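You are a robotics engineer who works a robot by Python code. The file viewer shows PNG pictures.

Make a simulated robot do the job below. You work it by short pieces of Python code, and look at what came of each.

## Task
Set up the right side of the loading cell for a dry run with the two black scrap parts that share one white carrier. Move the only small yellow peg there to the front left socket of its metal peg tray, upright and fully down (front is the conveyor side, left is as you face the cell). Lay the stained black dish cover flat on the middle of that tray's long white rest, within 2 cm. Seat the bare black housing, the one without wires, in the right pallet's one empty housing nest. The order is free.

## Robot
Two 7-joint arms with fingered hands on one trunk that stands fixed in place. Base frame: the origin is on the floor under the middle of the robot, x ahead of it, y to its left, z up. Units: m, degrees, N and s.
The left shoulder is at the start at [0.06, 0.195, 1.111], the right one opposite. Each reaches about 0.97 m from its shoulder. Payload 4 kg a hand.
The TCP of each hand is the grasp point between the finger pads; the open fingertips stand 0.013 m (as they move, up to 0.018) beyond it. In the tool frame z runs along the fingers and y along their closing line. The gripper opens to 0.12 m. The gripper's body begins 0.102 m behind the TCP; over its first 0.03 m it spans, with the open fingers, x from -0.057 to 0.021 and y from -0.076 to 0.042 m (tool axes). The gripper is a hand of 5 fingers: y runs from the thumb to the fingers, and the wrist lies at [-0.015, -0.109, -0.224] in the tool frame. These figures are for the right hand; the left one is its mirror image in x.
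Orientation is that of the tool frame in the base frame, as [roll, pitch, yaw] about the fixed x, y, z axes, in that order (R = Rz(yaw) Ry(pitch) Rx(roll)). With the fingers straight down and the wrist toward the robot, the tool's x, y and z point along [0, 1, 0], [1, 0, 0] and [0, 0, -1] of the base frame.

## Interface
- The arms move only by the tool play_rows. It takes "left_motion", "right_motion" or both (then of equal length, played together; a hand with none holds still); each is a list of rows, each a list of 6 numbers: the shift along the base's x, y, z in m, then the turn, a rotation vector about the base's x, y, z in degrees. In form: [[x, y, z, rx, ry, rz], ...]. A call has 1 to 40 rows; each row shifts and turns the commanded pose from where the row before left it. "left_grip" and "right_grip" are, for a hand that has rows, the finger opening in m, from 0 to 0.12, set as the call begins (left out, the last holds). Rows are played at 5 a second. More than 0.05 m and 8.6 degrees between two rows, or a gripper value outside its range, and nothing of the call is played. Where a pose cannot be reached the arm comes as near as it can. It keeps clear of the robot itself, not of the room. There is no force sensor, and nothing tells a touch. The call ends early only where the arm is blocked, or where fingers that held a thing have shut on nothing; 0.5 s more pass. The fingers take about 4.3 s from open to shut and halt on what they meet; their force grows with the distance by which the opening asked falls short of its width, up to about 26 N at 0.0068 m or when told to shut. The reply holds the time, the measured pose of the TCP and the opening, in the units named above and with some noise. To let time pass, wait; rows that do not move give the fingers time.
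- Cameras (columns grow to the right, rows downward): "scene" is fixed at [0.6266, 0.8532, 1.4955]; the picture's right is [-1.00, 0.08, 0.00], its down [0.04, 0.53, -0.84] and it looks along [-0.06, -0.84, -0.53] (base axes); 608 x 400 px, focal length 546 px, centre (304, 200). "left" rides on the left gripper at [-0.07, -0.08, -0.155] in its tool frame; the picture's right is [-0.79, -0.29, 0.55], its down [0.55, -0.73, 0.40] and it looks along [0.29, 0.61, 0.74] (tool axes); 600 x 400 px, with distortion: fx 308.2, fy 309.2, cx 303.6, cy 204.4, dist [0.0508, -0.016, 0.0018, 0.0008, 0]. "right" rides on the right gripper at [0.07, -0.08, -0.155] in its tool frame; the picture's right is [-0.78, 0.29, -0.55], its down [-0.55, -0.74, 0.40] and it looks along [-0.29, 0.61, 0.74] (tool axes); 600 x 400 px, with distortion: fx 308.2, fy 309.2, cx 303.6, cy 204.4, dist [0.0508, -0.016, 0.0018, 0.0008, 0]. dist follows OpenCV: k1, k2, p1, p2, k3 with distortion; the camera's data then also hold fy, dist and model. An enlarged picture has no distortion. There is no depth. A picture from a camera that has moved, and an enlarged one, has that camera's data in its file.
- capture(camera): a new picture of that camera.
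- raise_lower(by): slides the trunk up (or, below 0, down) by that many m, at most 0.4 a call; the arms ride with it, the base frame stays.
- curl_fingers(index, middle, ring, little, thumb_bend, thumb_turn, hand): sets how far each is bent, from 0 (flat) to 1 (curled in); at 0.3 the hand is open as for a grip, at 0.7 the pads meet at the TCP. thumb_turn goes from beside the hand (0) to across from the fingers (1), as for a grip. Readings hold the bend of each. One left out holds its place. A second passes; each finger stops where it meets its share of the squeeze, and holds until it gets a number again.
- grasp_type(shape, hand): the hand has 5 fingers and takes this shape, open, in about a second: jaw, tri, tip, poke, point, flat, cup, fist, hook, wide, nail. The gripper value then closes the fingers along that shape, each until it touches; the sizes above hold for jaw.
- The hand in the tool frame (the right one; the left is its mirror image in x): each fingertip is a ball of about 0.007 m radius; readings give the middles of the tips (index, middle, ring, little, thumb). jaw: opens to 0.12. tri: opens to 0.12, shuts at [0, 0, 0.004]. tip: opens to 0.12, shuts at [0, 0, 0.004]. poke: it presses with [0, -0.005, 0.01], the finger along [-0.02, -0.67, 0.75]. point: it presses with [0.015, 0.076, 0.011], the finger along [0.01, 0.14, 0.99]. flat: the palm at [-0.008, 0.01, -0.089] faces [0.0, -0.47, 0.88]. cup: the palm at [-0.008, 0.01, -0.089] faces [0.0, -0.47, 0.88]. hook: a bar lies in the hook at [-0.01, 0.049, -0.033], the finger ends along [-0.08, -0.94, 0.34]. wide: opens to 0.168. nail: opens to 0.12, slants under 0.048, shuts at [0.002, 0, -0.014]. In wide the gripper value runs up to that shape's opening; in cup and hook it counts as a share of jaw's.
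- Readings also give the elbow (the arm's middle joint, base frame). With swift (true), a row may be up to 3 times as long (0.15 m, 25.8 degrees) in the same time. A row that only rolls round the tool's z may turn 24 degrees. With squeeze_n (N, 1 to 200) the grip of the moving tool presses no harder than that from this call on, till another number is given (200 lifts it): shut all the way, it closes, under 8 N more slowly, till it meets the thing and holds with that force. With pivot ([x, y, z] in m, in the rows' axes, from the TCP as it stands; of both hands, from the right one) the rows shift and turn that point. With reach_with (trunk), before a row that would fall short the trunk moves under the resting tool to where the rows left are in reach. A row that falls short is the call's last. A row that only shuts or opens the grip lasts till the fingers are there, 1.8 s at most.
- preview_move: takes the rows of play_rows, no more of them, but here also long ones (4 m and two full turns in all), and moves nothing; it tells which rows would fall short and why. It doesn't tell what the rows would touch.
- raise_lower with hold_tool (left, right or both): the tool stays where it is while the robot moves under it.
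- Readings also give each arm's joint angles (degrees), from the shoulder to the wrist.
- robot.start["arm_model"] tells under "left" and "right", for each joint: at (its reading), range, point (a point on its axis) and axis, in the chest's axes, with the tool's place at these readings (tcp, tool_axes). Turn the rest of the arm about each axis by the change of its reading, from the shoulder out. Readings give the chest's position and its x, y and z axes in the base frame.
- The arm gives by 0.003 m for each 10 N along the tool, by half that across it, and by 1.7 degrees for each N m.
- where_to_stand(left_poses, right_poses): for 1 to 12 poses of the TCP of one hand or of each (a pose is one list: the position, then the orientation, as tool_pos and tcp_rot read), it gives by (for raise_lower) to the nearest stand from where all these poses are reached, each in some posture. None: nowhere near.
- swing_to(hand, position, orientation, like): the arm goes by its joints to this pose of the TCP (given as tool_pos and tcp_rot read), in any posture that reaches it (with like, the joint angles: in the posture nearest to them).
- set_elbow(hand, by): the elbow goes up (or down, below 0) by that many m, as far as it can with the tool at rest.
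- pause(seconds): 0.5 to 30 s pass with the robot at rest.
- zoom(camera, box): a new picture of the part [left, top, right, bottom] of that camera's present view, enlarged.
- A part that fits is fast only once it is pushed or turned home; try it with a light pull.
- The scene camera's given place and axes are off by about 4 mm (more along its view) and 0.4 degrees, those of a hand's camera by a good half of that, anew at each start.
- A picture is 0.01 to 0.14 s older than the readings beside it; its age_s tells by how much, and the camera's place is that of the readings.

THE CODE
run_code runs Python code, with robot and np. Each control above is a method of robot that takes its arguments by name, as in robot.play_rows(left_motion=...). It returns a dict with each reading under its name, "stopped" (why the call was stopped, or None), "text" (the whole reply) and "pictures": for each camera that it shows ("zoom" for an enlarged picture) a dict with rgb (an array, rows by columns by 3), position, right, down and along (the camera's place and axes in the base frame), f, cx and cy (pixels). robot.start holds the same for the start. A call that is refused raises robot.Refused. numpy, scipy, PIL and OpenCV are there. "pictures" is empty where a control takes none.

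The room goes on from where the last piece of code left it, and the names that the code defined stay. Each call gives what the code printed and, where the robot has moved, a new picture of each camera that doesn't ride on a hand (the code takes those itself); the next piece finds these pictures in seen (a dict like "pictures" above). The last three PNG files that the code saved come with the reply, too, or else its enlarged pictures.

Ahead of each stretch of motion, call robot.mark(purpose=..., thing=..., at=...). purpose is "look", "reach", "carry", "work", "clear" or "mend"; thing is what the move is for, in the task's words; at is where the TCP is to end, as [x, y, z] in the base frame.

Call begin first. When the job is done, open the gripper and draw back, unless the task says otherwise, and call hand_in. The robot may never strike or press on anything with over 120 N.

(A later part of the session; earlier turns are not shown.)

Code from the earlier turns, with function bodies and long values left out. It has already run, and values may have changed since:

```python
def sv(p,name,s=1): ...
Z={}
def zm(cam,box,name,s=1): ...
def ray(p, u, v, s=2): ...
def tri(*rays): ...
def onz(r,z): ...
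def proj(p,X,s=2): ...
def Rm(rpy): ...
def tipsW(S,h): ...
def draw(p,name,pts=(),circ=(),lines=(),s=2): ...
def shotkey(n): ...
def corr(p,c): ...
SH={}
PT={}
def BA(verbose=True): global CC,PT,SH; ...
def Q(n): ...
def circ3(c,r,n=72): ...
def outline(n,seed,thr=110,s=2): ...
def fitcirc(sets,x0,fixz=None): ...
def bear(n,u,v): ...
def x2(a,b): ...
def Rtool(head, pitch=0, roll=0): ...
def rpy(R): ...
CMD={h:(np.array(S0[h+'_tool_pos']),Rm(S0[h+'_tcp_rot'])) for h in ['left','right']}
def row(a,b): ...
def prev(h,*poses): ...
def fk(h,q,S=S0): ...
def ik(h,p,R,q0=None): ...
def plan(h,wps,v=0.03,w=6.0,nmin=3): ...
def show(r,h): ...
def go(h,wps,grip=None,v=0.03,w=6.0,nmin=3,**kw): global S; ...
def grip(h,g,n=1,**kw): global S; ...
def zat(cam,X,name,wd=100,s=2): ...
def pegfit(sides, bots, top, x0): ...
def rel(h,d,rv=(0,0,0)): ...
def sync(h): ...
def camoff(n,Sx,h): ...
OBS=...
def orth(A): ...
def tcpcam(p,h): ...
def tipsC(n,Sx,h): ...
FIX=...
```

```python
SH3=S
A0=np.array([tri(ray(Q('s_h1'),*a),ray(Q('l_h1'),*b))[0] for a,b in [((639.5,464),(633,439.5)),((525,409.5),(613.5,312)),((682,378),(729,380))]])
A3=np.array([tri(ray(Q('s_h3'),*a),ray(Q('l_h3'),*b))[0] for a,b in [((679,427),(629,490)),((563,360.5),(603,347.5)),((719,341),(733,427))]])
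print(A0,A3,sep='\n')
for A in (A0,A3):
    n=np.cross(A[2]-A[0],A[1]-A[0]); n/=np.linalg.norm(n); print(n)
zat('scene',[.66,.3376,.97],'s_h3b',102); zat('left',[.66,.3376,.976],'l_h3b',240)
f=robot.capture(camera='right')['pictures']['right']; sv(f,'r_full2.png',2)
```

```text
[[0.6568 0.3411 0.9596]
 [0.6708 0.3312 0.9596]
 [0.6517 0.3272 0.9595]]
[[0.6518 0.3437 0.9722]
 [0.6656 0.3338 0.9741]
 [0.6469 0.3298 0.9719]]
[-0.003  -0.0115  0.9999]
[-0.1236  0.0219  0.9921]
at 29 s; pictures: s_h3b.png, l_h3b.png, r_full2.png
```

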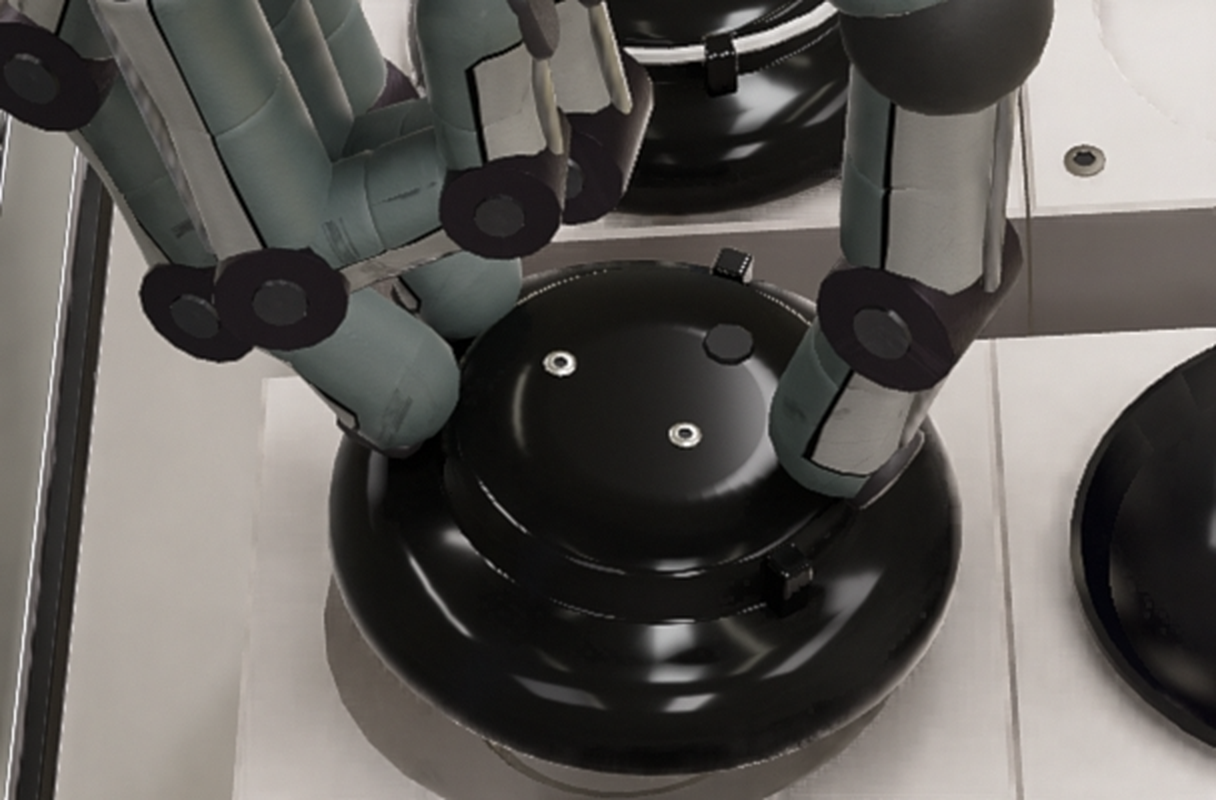

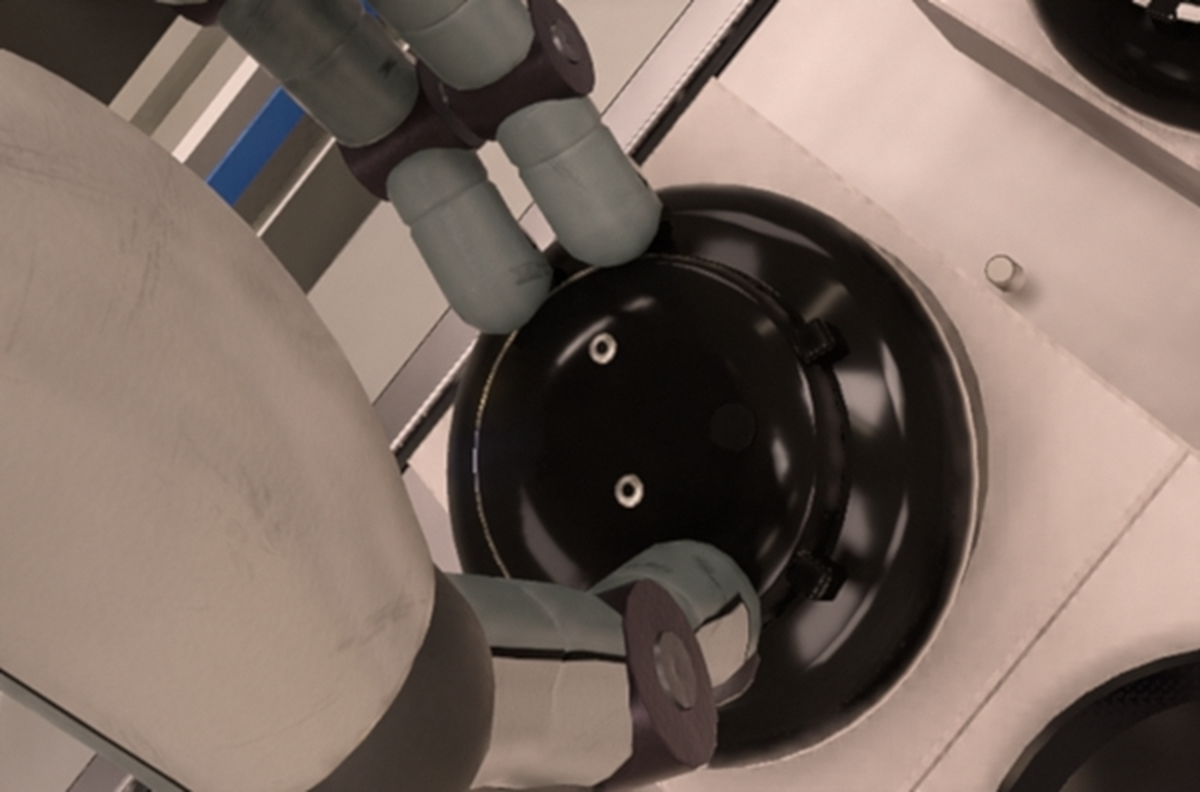

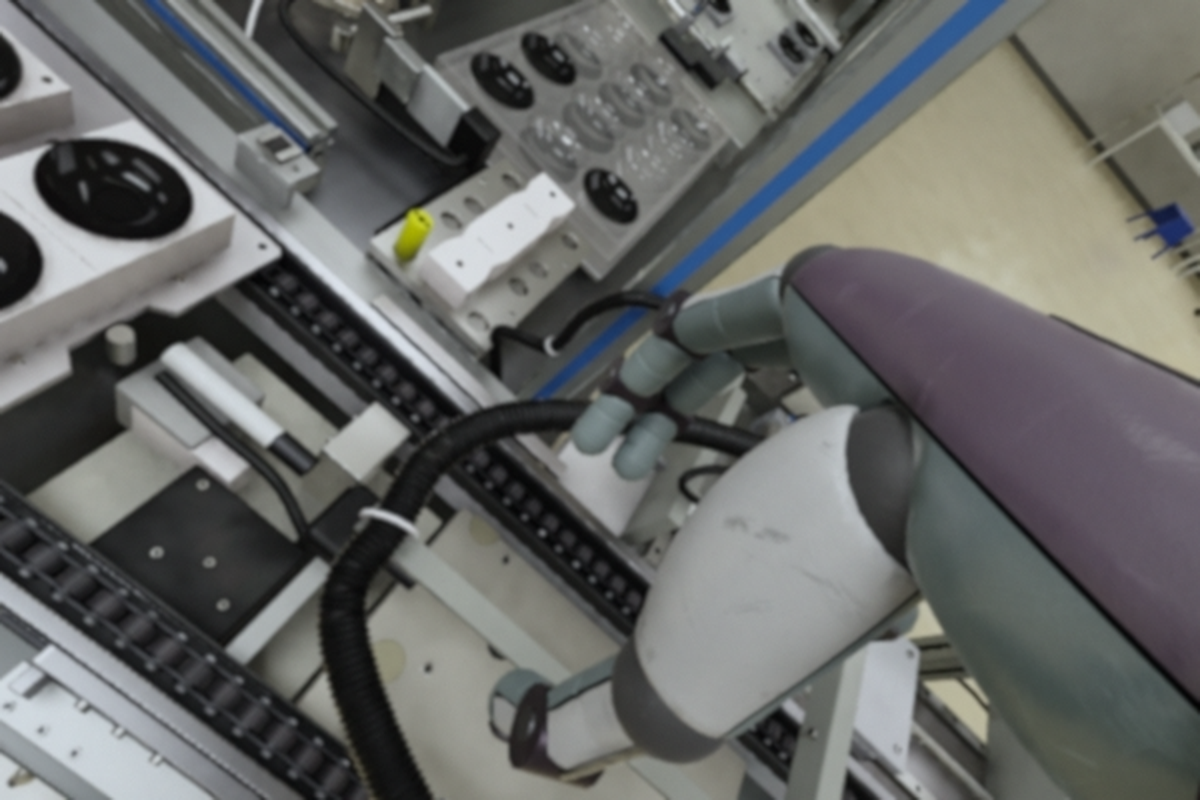

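```python
robot.mark(purpose='carry',thing='bare black housing',at=[.5746,.2301,.9587])
d=np.array([.5746,.2301,.9587])-np.array([.6602,.3373,.9809])
rv=np.array([1.9,6.9,0])
go('left',[rel('left',[d[0]*.15,d[1]*.2,.005],rv*.4),rel('left',[d[0]*.85,d[1]*.85,-.002],rv),rel('left',d+[0,0,.009],rv)],v=0.013)
SH4=S
zat('scene',[.569,.233,.95],'s_h4',110); zat('left',[.569,.233,.95],'l_h4',260)
print(tcpcam(Z['l_h4'],'left')[0])
```

```text
stopped: None t 32.4
 pos [0.5732, 0.2304, 0.9671] cmd [0.576  0.2294 0.9666] roterr [-0.2445 -0.1276 -0.0477] w 0.0314
 bend [0.6, 0.6, 1.0, 1.0, 0.58, 1.0] tips [[-0.0094, 0.0206, 0.005], [0.009, 0.0218, 0.0054], [0.0239, -0.0061, -0.0771], [0.0381, -0.0067, -0.0843], [0.0004, -0.0283, 0.0039]]
 q [-9.9, 19.3, -9.1, 115.0, -12.9, 18.9, -13.4] elbow [0.2092, 0.285, 1.4178] chest [0.0026, -0.0009, 1.1105]
[[0.588  0.2141 0.9598]
 [0.596  0.2308 0.959 ]
 [0.5856 0.2526 1.0439]
 [0.5912 0.2658 1.0509]
 [0.5469 0.2415 0.9666]]
[0.5729 0.2294 0.9677]
at 32 s; pictures: scene, s_h4.png, l_h4.png
```

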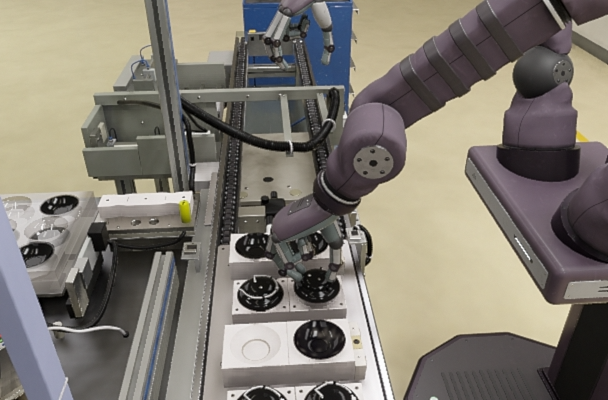

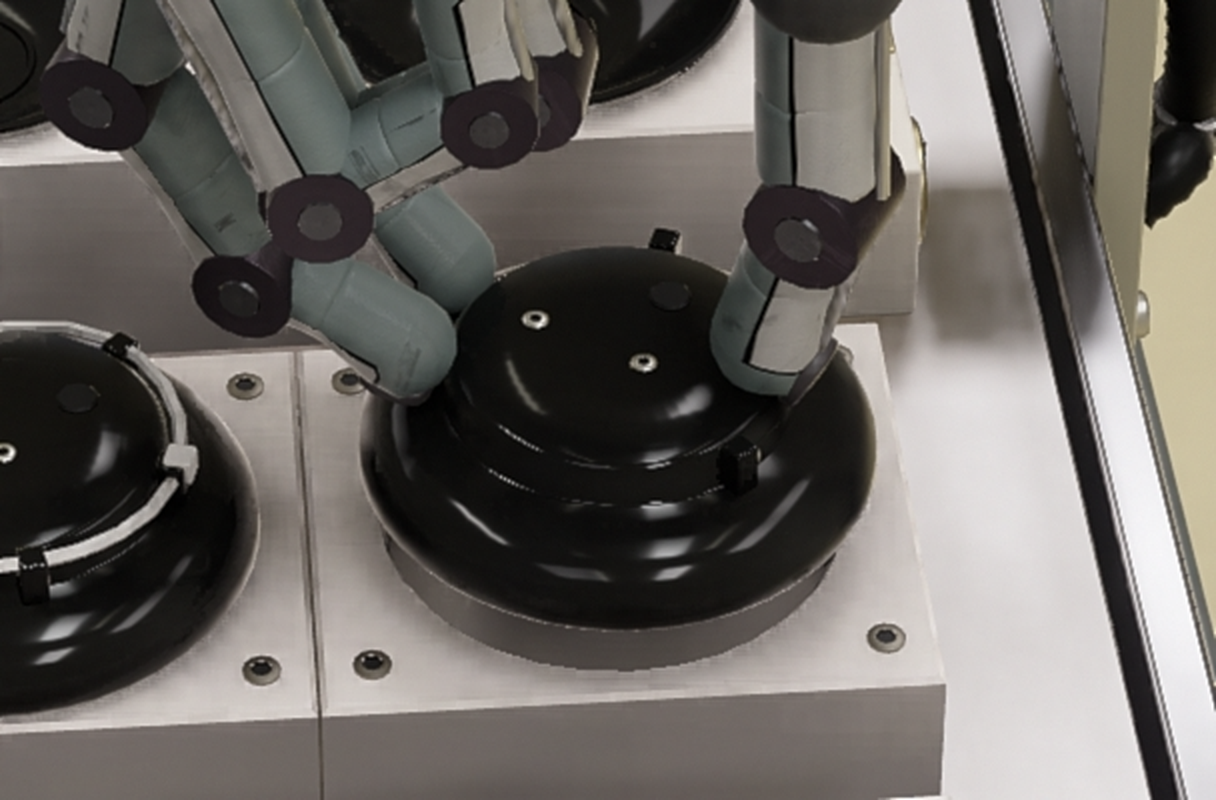

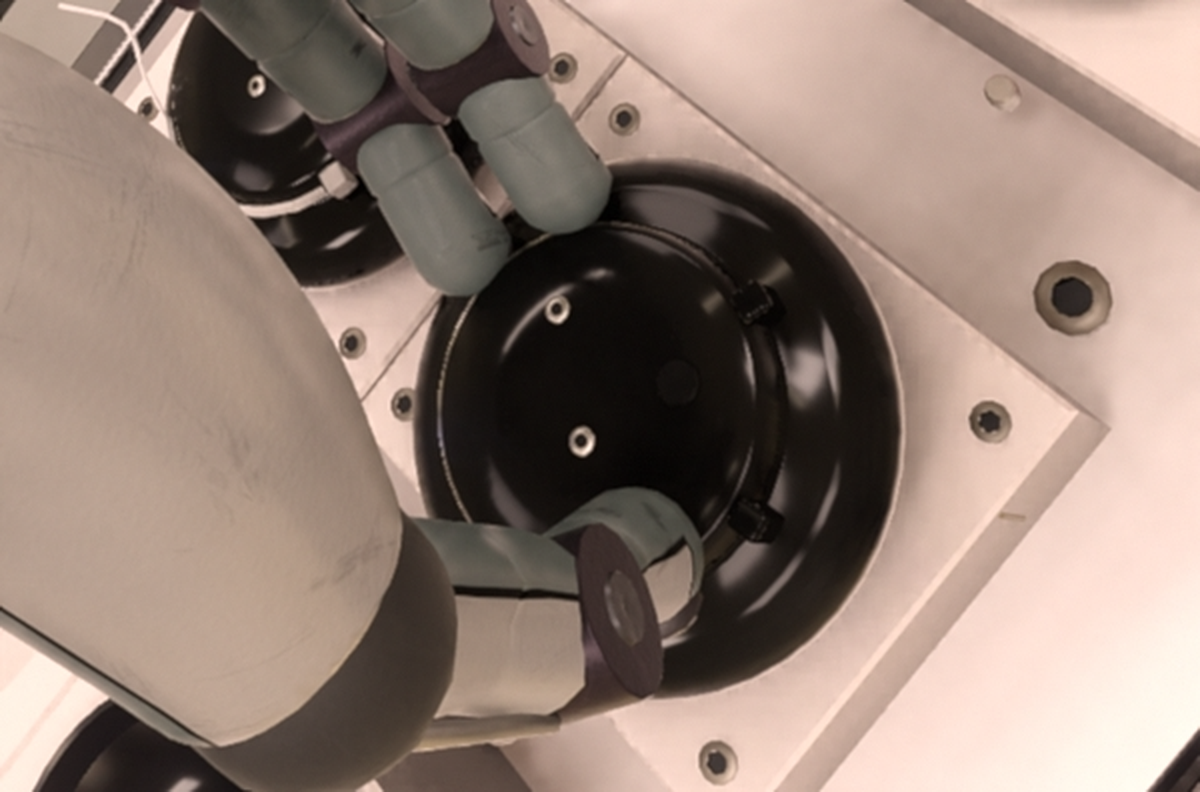

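```python
OBS+=[('l_h4','n_BR',624,118),('l_h4','n_FR',989.5,421.5),('l_h4','n_FL',718,761),('l_h4','n_BL',403,403),('l_h4','m1',352,342),('l_h4','m2',562,66),('l_h4','wh',256,85),
('s_h4','n_BL',372,663),('s_h4','n_FL',885,636),('s_h4','m1',261,669),('s_h4','m2',245,385),
('s_h4','hc4',643,362),('l_h4','hc4',581.5,441),('s_h4','h24',535,319.5),('l_h4','h24',557,310),('s_h4','b4',670,295),('l_h4','b4',678,382)]
BA(False)
NC=np.mean([PT[k] for k in ['n_BL','n_BR','n_FL','n_FR']],0)
print(NC,{k:PT[k] for k in ['hc4','h24','b4','wh','hcenter','h2']})
b0,_=fitcirc([('l_h1',[(497,420),(512,350),(570,270),(660,231),(740,246),(806,400),(680,581),(530,537)])],[.66,.337,.9575,.023],PT['hcenter'][2]-.0019); print(b0,b0[:2]-PT['hcenter'][:2])
rim,_=fitcirc([('s_h4',[(359,460),(877,440),(620,629),(450,584),(790,578),(385,528),(850,522)]),('l_h4',[(904,430),(660,158),(412,420),(830,240),(840,610),(700,692)])],[.569,.233,.941,.035]); print(rim)
```

```text
rms 0.5794808453511199 max 1.942985220251122
[[ 0.0005 -0.0015 -0.0033 -0.0051 -0.0109 -0.0022]
 [-0.0007 -0.0027  0.0026 -0.0057  0.0045 -0.001 ]
 [ 0.0012 -0.0011  0.0017 -0.0009 -0.0006 -0.0021]]
[0.5686 0.2324 0.9316] {'hc4': array([0.5644, 0.2364, 0.9606]), 'h24': array([0.5783, 0.2265, 0.9605]), 'b4': array([0.5593, 0.2224, 0.9603]), 'wh': array([0.6521, 0.2375, 0.9509]), 'hcenter': array([0.6567, 0.3412, 0.9594]), 'h2': array([0.6708, 0.3312, 0.9594])}
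[0.66   0.3373 0.957  0.0225] [ 0.0032 -0.0039]
[0.5675 0.2325 0.9421 0.0358]
at 32 s; pictures: none, as the robot has not moved
```

```python
robot.mark(purpose='carry',thing='bare black housing',at=[.574,.2297,.957])
go('left',[rel('left',[.001,0,-.005]),rel('left',[.001,0,-.0107])],v=0.0035)
zat('scene',[.569,.233,.945],'s_h5',110); zat('left',[.569,.233,.94],'l_h5',260)
print(tcpcam(Z['l_h5'],'left')[0])
exp=np.array([NC[0]-.0032,NC[1]+.0039,PT['wh'][2]]); print('expected eyelet',proj(Q('s_h5'),exp))
```

```text
stopped: None t 33.6
 pos [0.5738, 0.2303, 0.9581] cmd [0.577  0.2294 0.9559] roterr [-0.1517 -0.165  -0.0479] w 0.0314
 bend [0.6, 0.6, 1.0, 1.0, 0.58, 1.0] tips [[-0.0094, 0.0206, 0.005], [0.009, 0.0218, 0.0054], [0.0239, -0.0061, -0.0771], [0.0381, -0.0067, -0.0843], [0.0004, -0.0283, 0.0039]]
 q [-9.4, 20.5, -9.0, 115.0, -12.7, 17.6, -13.7] elbow [0.2186, 0.2831, 1.4154] chest [0.0025, -0.0009, 1.1106]
[[0.5886 0.214  0.9508]
 [0.5966 0.2307 0.95  ]
 [0.5862 0.2524 1.035 ]
 [0.5918 0.2655 1.042 ]
 [0.5475 0.2414 0.9576]]
[0.5741 0.2293 0.9585]
expected eyelet [[647.454  394.6888]]
at 34 s; pictures: scene, s_h5.png, l_h5.png
```

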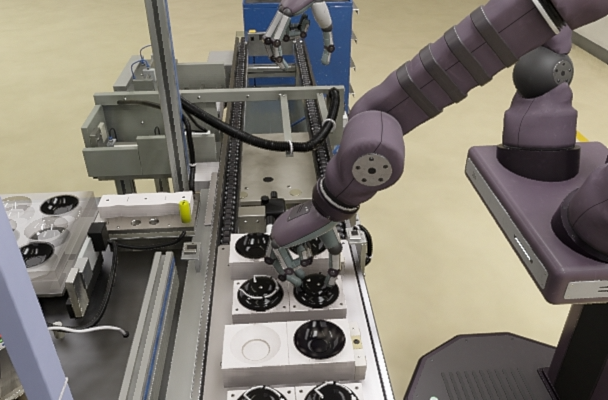

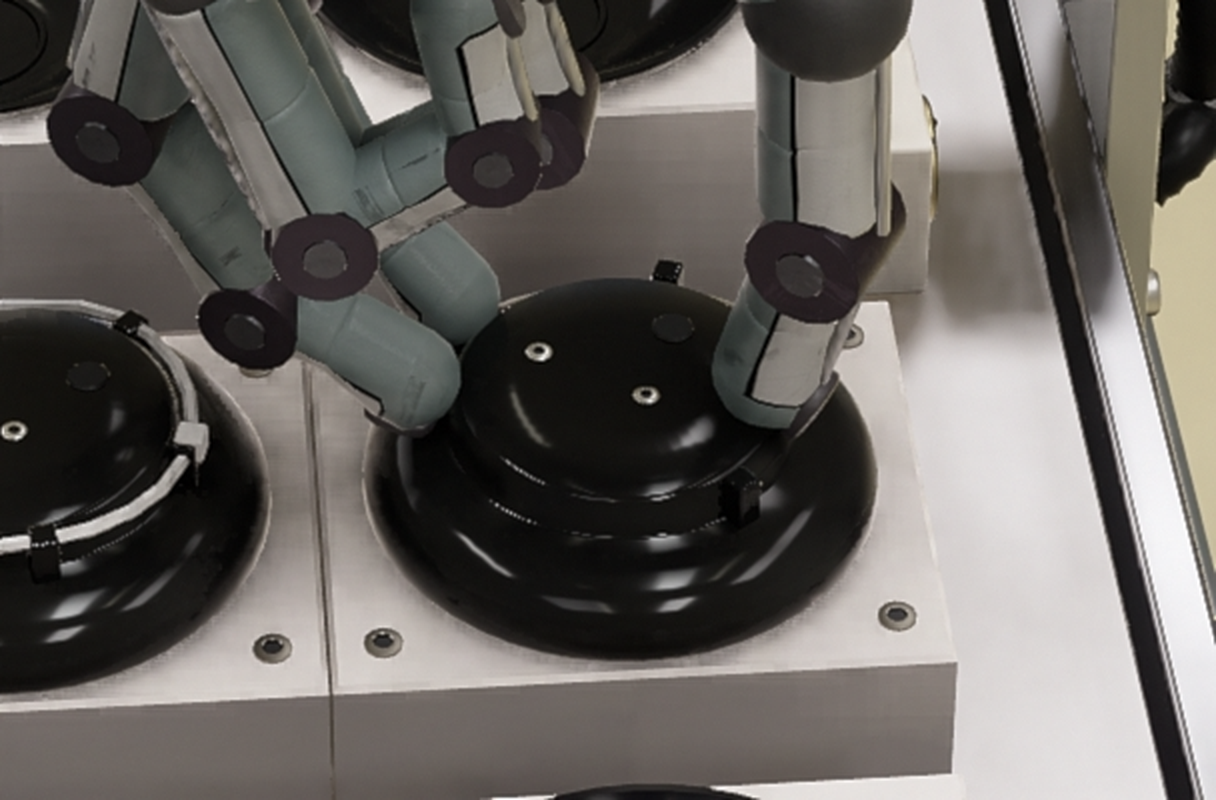

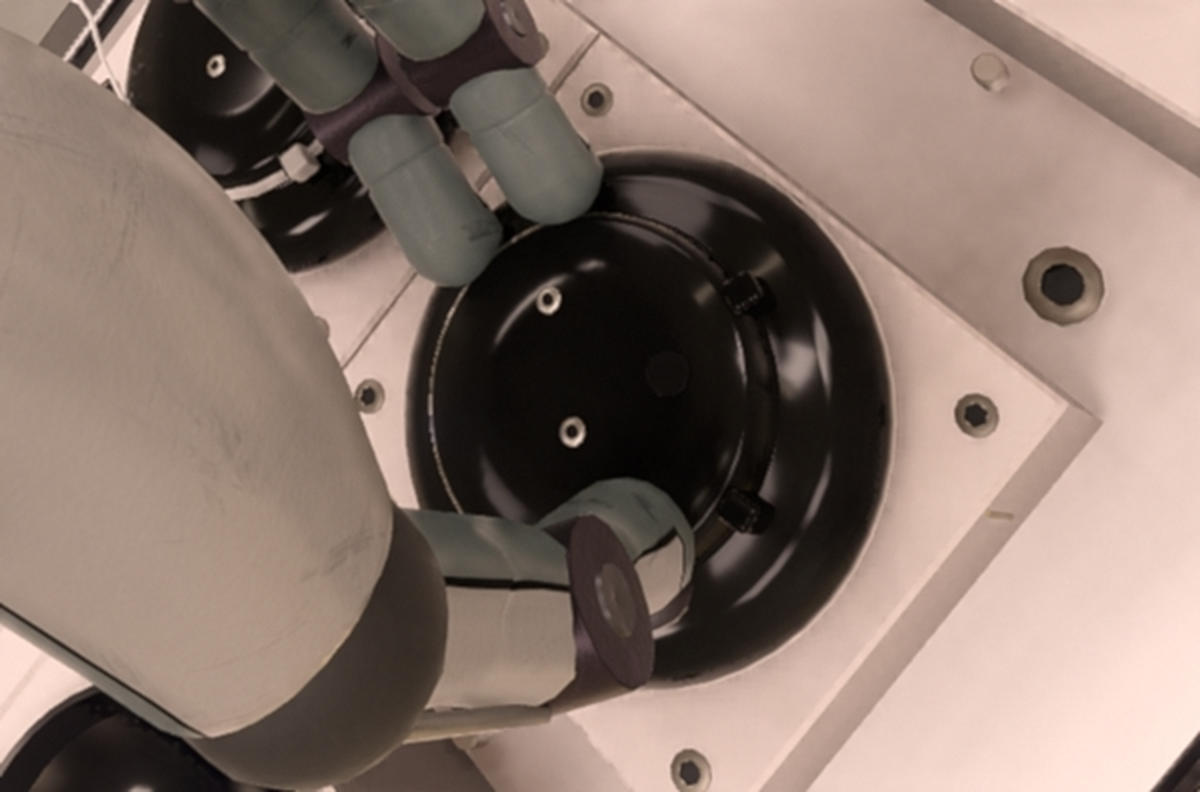

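```python
RD=Rtool(-90,0)
c=CMD['left']
wps=[(c[0]+[0,.002,.035],Rtool(-28,-5)),([.5745,.32,.995],Rtool(-84,0)),([.574,.3375,.964],RD)]
rows,Ps=plan('left',wps,v=0.02,w=6.5); t=robot.preview_move(left_motion=rows)['text']; print(len(rows),t)
if t.startswith('every row'):
    robot.mark(purpose='clear',thing='bare black housing',at=[.575,.232,.99])
    grip('left',0.06)
    robot.mark(purpose='reach',thing='stained black dish cover',at=[.5732,.3372,.949])
    go('left',wps,grip=0.086,v=0.02,w=6.5); SD1=S
    zat('scene',[.5732,.31,.95],'s_d1',160); zat('left',[.5732,.3372,.95],'l_d1',300)
    print(tcpcam(Z['l_d1'],'left')[0]); print(tipsC('l_d1',S,'left'))
```

```text
16 every row is in reach
left fingertips at the last pose, as now bent (base frame): [[0.562, 0.317, 0.959], [0.58, 0.316, 0.959], [0.595, 0.344, 1.042], [0.609, 0.345, 1.048], [0.571, 0.366, 0.96]]
stopped: None t 35.1
 pos [0.5734, 0.2307, 0.954] cmd [0.577  0.2294 0.9559] roterr [-0.2445 -0.1276 -0.0477] w 0.0611
 bend [0.5, 0.5, 0.95, 0.96, 0.49, 1.0] tips [[-0.0093, 0.0376, 0.0053], [0.009, 0.0374, 0.0055], [0.0245, -0.0102, -0.0666], [0.0368, -0.0102, -0.0738], [-0.0003, -0.0389, 0.004]]
 q [-9.3, 20.7, -9.0, 115.2, -12.7, 17.3, -13.8] elbow [0.2165, 0.2846, 1.4154] chest [0.0026, -0.0009, 1.1105]
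[[0.6039 0.2082 0.9444]
 [0.6105 0.2252 0.9439]
 [0.581  0.2553 1.0209]
 [0.5865 0.2665 1.0278]
 [0.537  0.2451 0.9547]]
stopped: None t 38.8
 pos [0.5708, 0.3383, 0.9641] cmd [0.574  0.3375 0.964 ] roterr [-0.3003 -0.099  -0.4003] w 0.0871
 bend [0.41, 0.41, 0.95, 0.96, 0.41, 0.99] tips [[-0.0089, 0.0501, 0.0053], [0.009, 0.0503, 0.0056], [0.0245, -0.0102, -0.0666], [0.0368, -0.0102, -0.0738], [-0.0007, -0.0514, 0.0037]]
 q [31.0, 33.5, 23.0, 80.8, 4.7, 71.3, -103.1] elbow [0.2558, 0.3827, 1.3333] chest [0.0028, -0.0004, 1.1106]
[[0.5616 0.2882 0.959 ]
 [0.5795 0.2879 0.9588]
 [0.5953 0.3487 1.0307]
 [0.6075 0.3486 1.0379]
 [0.5705 0.3897 0.9601]]
[0.5696 0.3363 0.9652]
[[0.5605 0.2862 0.9602]
 [0.5784 0.2859 0.9599]
 [0.5942 0.3467 1.0318]
 [0.6065 0.3467 1.039 ]
 [0.5692 0.3877 0.9613]]
at 39 s; pictures: scene, s_d1.png, l_d1.png
```

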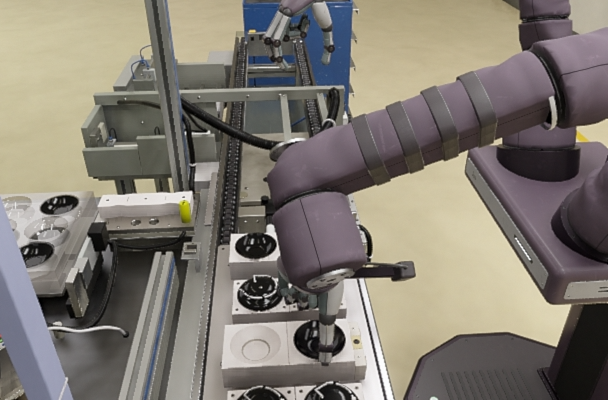

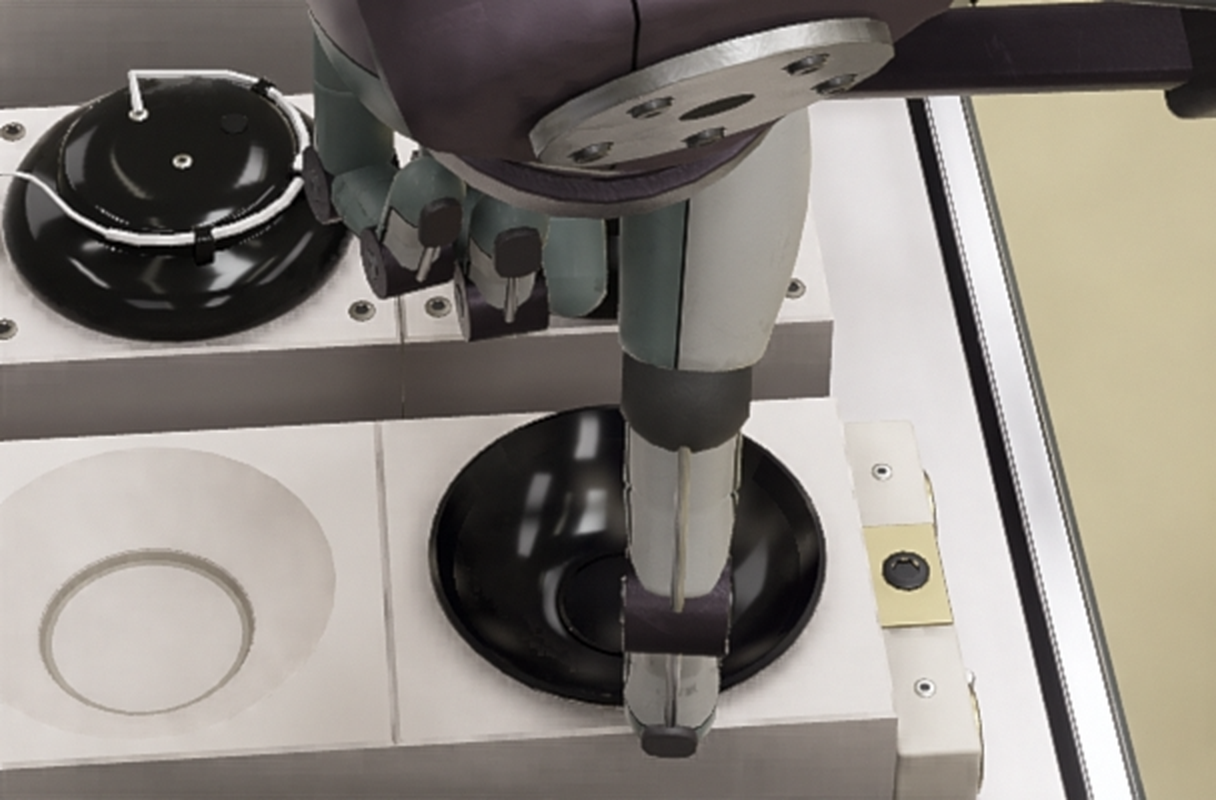

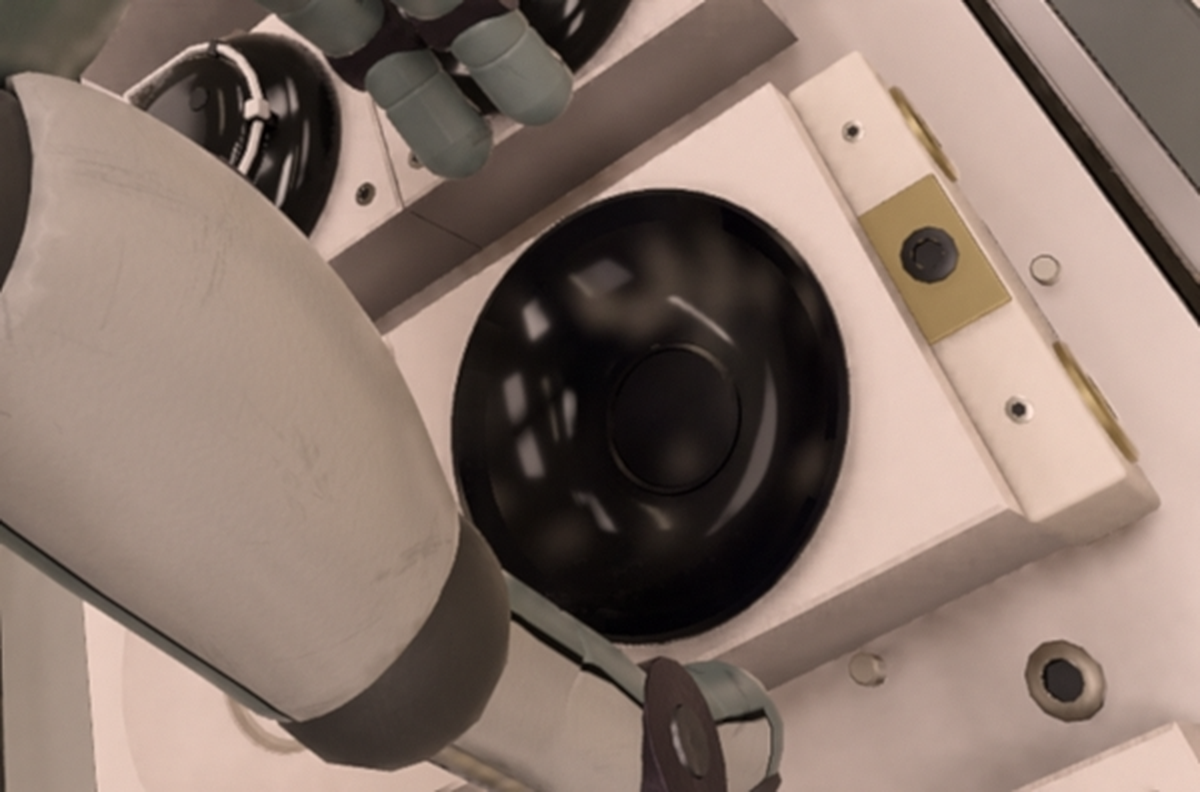

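```python
OBS+=[('l_d1','sc1',852,130.5),('l_d1','sc2',1018.5,409),('l_d1','brass',928,253),('l_d1','car_FL',1008,508),('l_d1','m1',365,193),('l_d1','dishbot',675,419),('l_d1','car_FR',770,84),('s_d','car_FR',994,97),
('s_d1','sc1',882,470.5),('s_d1','sc2',925,687),('s_d1','m1',361.5,310)]
td=tipsC('l_d1',SD1,'left')
FIX+=[('l_d1',td[0],533,87,0.0007),('l_d1',td[1],453,140,0.0007),('s_d1',td[0],575,280,0.001),('s_d1',td[4],672,703,0.001)]
BA(False)
print({k:PT[k] for k in ['car_FL','car_FR','car_BL','car_BR','dishbot']}); print(SH[shotkey('l_d1')])
dl=[(451,430),(849,390),(670,188),(470,340),(530,243),(600,198),(760,220),(820,290),(835,490),(780,580),(700,633)]
a=outline('s_d',(600,400),80)
dish,e=fitcirc([('s_d',a[::60]),('l_d1',dl)],[.574,.337,.942,.035]); print('dish',dish,e)
print('index',tri(ray(Q('s_d1'),575,280),ray(Q('l_d1'),533,87)),td[0])
print('thumb',tri(ray(Q('s_d1'),672,703),ray(Q('l_d1'),720,724)),td[4])
def tcpBA(n,h):
    return tcpcam(corr(Z[n],SH[shotkey(n)]),h)[0]
print('tcp BA',tcpBA('l_d1','left'))
zat('scene',td[4],'s_d1t',102); draw(Q('s_d1t'),'s_d1t.png',circ=[(td[4],0.008)])
zat('left',td[4],'l_d1t',120); draw(Q('l_d1t'),'l_d1t.png',circ=[(td[4],0.008)])
draw(Q('s_d1'),'s_d1.png',circ=[(td[0],0.007),(td[4],0.008)])
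```

```text
rms 1.0244413183396495 max 16.988206481759736
[[ 0.0012 -0.0019 -0.0038 -0.0049 -0.0111 -0.0039]
 [-0.0004 -0.0028  0.0015 -0.0074  0.0041 -0.0014]
 [ 0.0012 -0.0011  0.0014 -0.0011 -0.001  -0.0031]]
{'car_FL': array([0.5288, 0.3752, 0.9393]), 'car_FR': array([0.5292, 0.298 , 0.9383]), 'car_BL': array([0.7017, 0.3758, 0.9389]), 'car_BR': array([0.7022, 0.2988, 0.9385]), 'dishbot': array([0.572 , 0.3371, 0.9286])}
[-0.0002  0.0003 -0.0002 -0.0007 -0.0008  0.0007]
dish [0.5722 0.3368 0.9424 0.0358] 0.00019287891410453561
index (array([0.5741, 0.2603, 0.9321]), [0.0031, 0.0031]) [0.5605 0.2862 0.9602]
thumb (array([0.5695, 0.3872, 0.96  ]), [0.0004, 0.0004]) [0.5692 0.3877 0.9613]
tcp BA [0.5701 0.3366 0.9654]
at 39 s; pictures: s_d1t.png, l_d1t.png, s_d1.png
```

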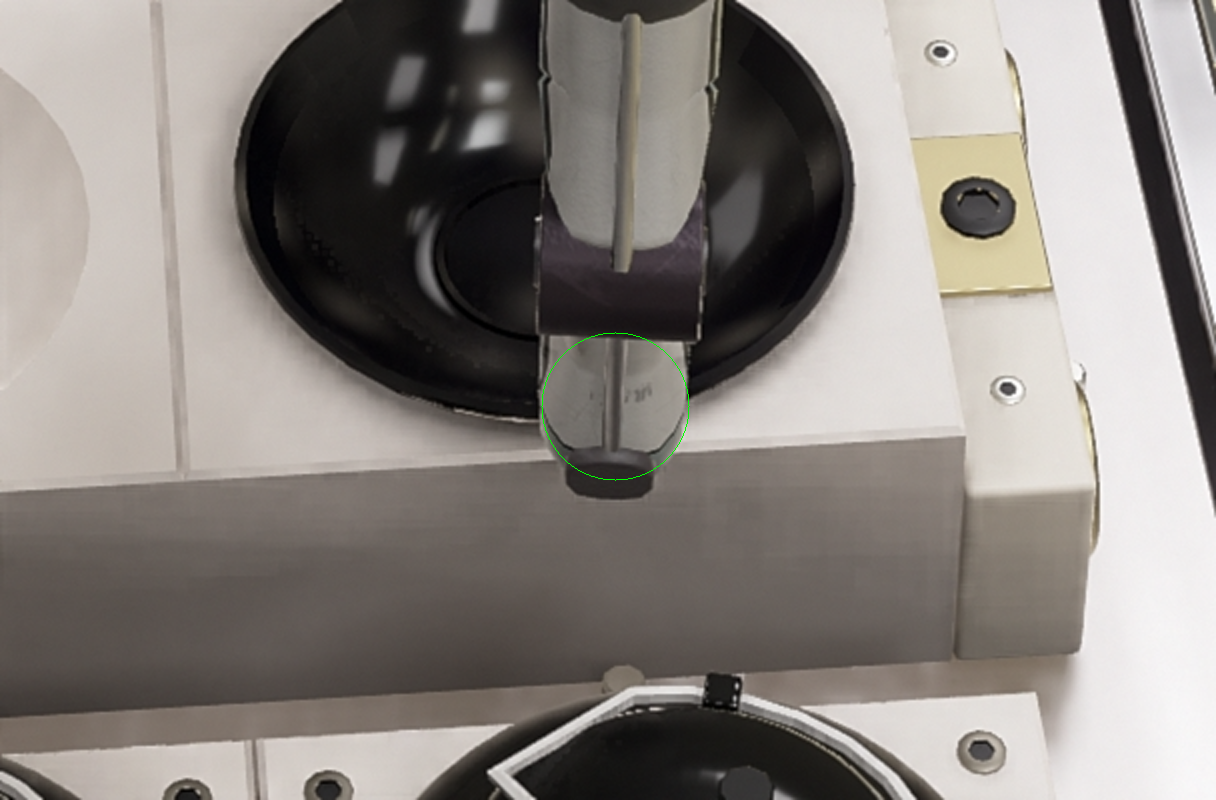

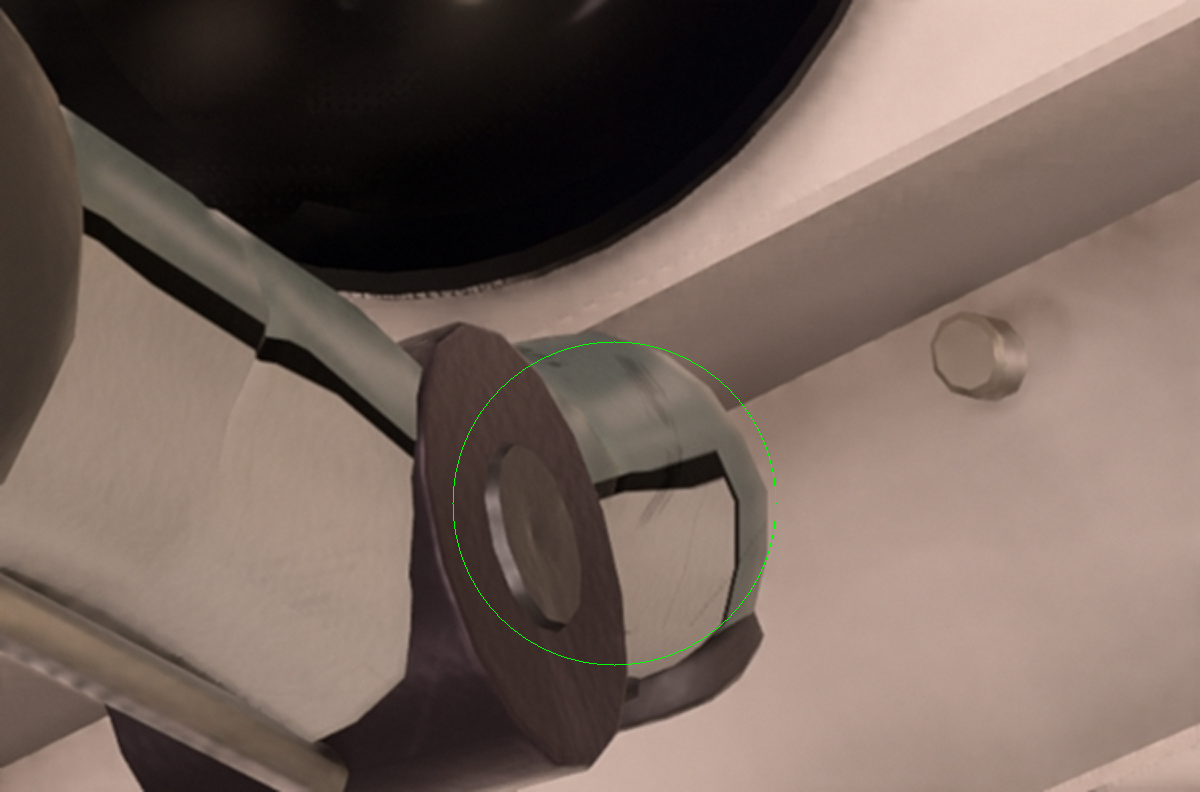

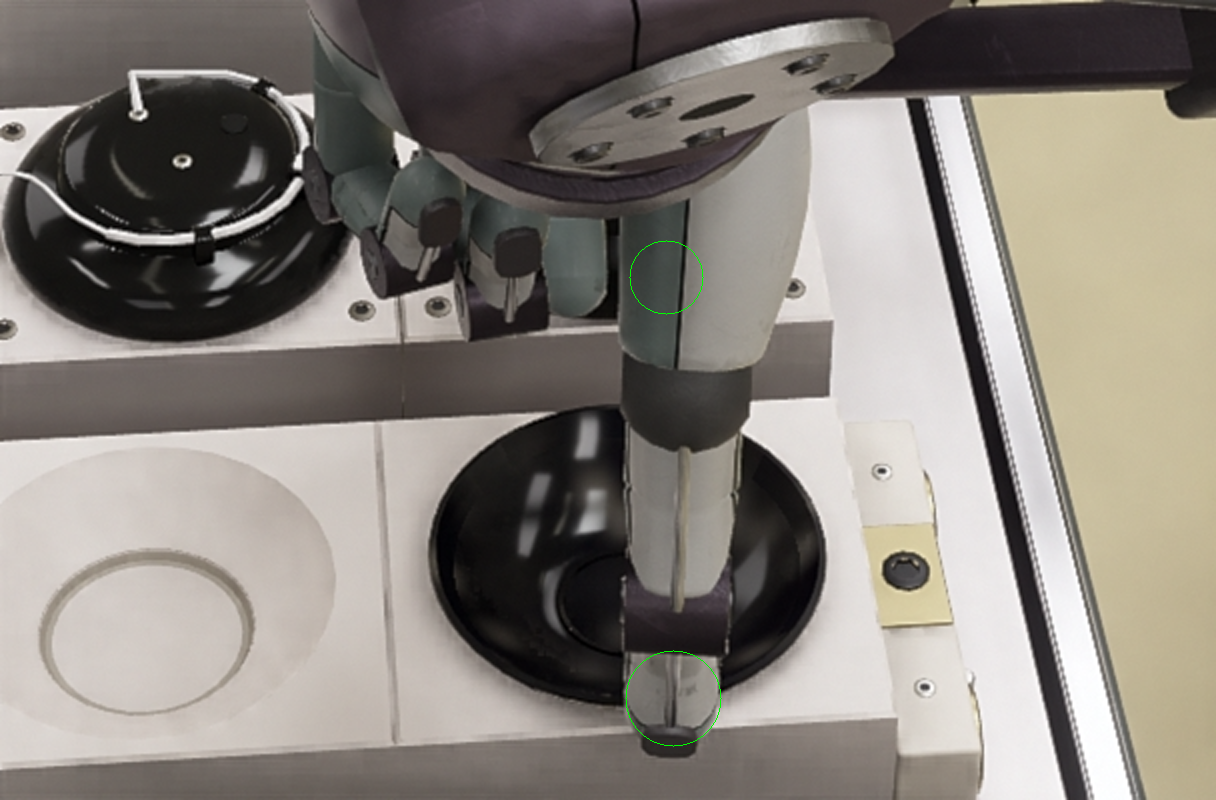

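```python
FIX[-2]=('s_d1',td[1],575,281,0.001)
BA(False)
dish,e=fitcirc([('s_d',a[::60]),('l_d1',dl)],[.574,.337,.942,.035]); print('dish',dish,e)
mid=tri(ray(Q('s_d1'),575,281),ray(Q('l_d1'),453,140)); print('middle',mid,td[1]); print('car',PT['car_FL'],PT['car_FR'])
T=tcpBA('l_d1','left'); print(T)
tgt=np.array([dish[0],dish[1]+.0003,dish[2]+.0022+.0053]); d=tgt-T; print(d)
assert np.abs(d[:2]).max()<.005 and -.018<d[2]<-.013
robot.mark(purpose='reach',thing='stained black dish cover',at=[float(v) for v in tgt])
go('left',[rel('left',[d[0],d[1],d[2]*.6]),rel('left',d)],v=0.005); SD2=S
zat('scene',[.5732,.3372,.945],'s_d2',120); zat('left',[.5732,.3372,.945],'l_d2',300)
print(tcpcam(Z['l_d2'],'left')[0]); print(tipsC('l_d2',S,'left'))
```

```text
rms 0.6012134781344337 max 1.899382512449582
[[ 0.0011 -0.0018 -0.0037 -0.0049 -0.0111 -0.0036]
 [-0.0005 -0.0027  0.0017 -0.0072  0.0041 -0.0013]
 [ 0.0012 -0.0011  0.0015 -0.001  -0.0009 -0.003 ]]
dish [0.5724 0.3368 0.9423 0.0358] 0.00019360720215442703
middle (array([0.578 , 0.2882, 0.9623]), [0.0003, 0.0003]) [0.5784 0.2859 0.9599]
car [0.529  0.3752 0.9391] [0.5294 0.298  0.9382]
[0.5702 0.3367 0.9654]
[ 0.0021  0.0004 -0.0156]
stopped: None t 40.2
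 pos [0.5734, 0.3388, 0.9473] cmd [0.5761 0.3379 0.9484] roterr [-0.2997  0.1008 -0.2997] w 0.0871
 bend [0.41, 0.41, 0.95, 0.96, 0.41, 0.99] tips [[-0.0089, 0.0501, 0.0053], [0.009, 0.0503, 0.0056], [0.0245, -0.0102, -0.0666], [0.0368, -0.0102, -0.0738], [-0.0007, -0.0514, 0.0037]]
 q [31.1, 35.2, 22.7, 80.7, 4.2, 70.0, -103.7] elbow [0.2639, 0.3878, 1.3244] chest [0.0029, -0.0004, 1.1106]
[[0.5642 0.2887 0.9423]
 [0.5821 0.2884 0.9419]
 [0.5981 0.3492 1.0138]
 [0.6104 0.3492 1.021 ]
 [0.573  0.3902 0.9433]]
[0.5724 0.3378 0.9482]
[[0.5632 0.2877 0.9431]
 [0.5811 0.2874 0.9428]
 [0.597  0.3482 1.0147]
 [0.6093 0.3481 1.0219]
 [0.5719 0.3892 0.9443]]
at 40 s; pictures: scene, s_d2.png, l_d2.png
```

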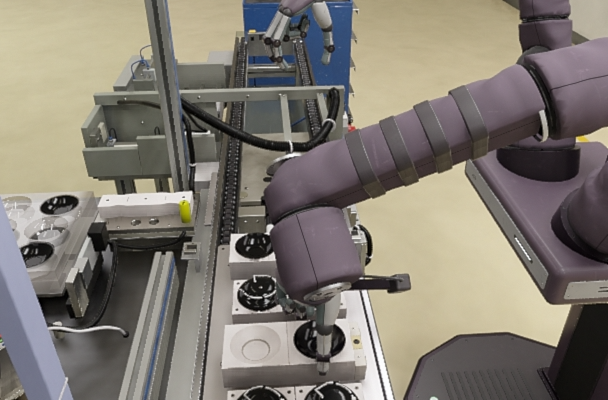

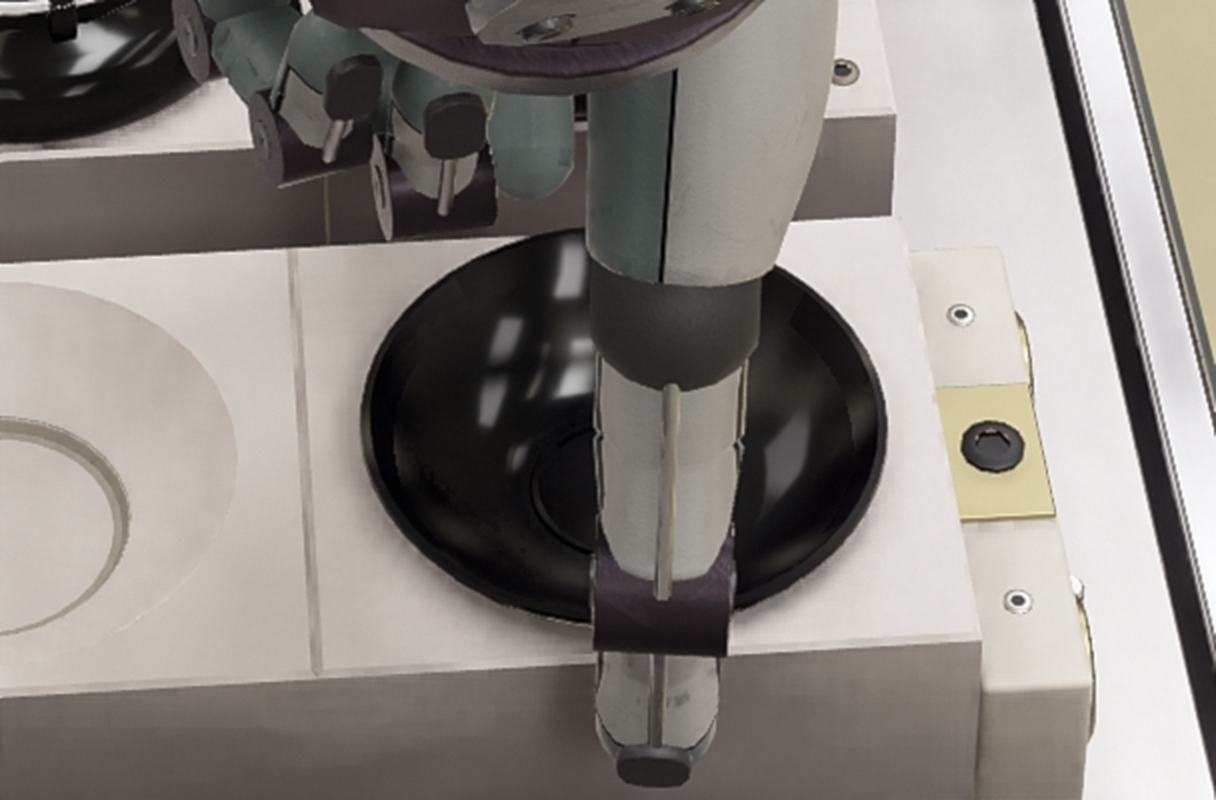

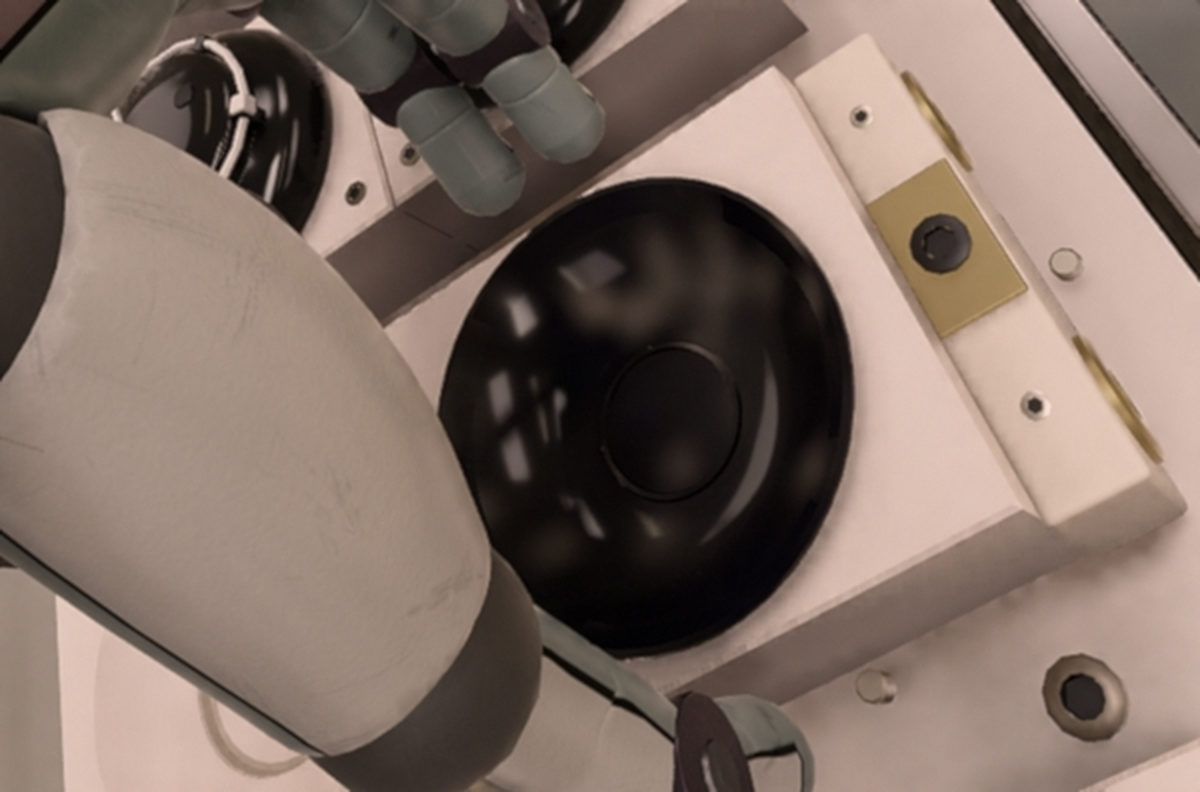

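```python
grip('left',0.0,squeeze_n=5); SD3=S
zat('scene',[.5732,.3372,.945],'s_d3',120); zat('left',[.5732,.3372,.945],'l_d3',300); zat('left',[.5724,.299,.943],'l_d3f',110)
print(tcpcam(Z['l_d3'],'left')[0]); print(tipsC('l_d3',S,'left'))
```

```text
stopped: None t 41.9
 pos [0.5741, 0.3369, 0.949] cmd [0.5761 0.3379 0.9484] roterr [-0.4003 -0.0986 -0.4003] w 0.0648
 bend [0.49, 0.48, 1.0, 1.0, 0.48, 1.0] tips [[-0.0097, 0.0394, 0.0039], [0.0083, 0.04, 0.0037], [0.0244, -0.0097, -0.0741], [0.0373, -0.0089, -0.0798], [0.0, -0.0407, 0.0034]]
 q [31.1, 35.1, 22.8, 80.6, 4.4, 70.2, -103.7] elbow [0.2639, 0.3878, 1.3244] chest [0.0026, -0.0007, 1.1106]
[[0.5641 0.2975 0.9454]
 [0.5821 0.2968 0.9456]
 [0.5984 0.3469 1.0231]
 [0.6113 0.3461 1.0288]
 [0.5744 0.3776 0.9453]]
[0.5731 0.3355 0.9491]
[[0.5632 0.2961 0.9455]
 [0.5812 0.2954 0.9457]
 [0.5976 0.3456 1.0231]
 [0.6105 0.3447 1.0288]
 [0.5734 0.3762 0.9454]]
at 42 s; pictures: scene, s_d3.png, l_d3.png, l_d3f.png
```

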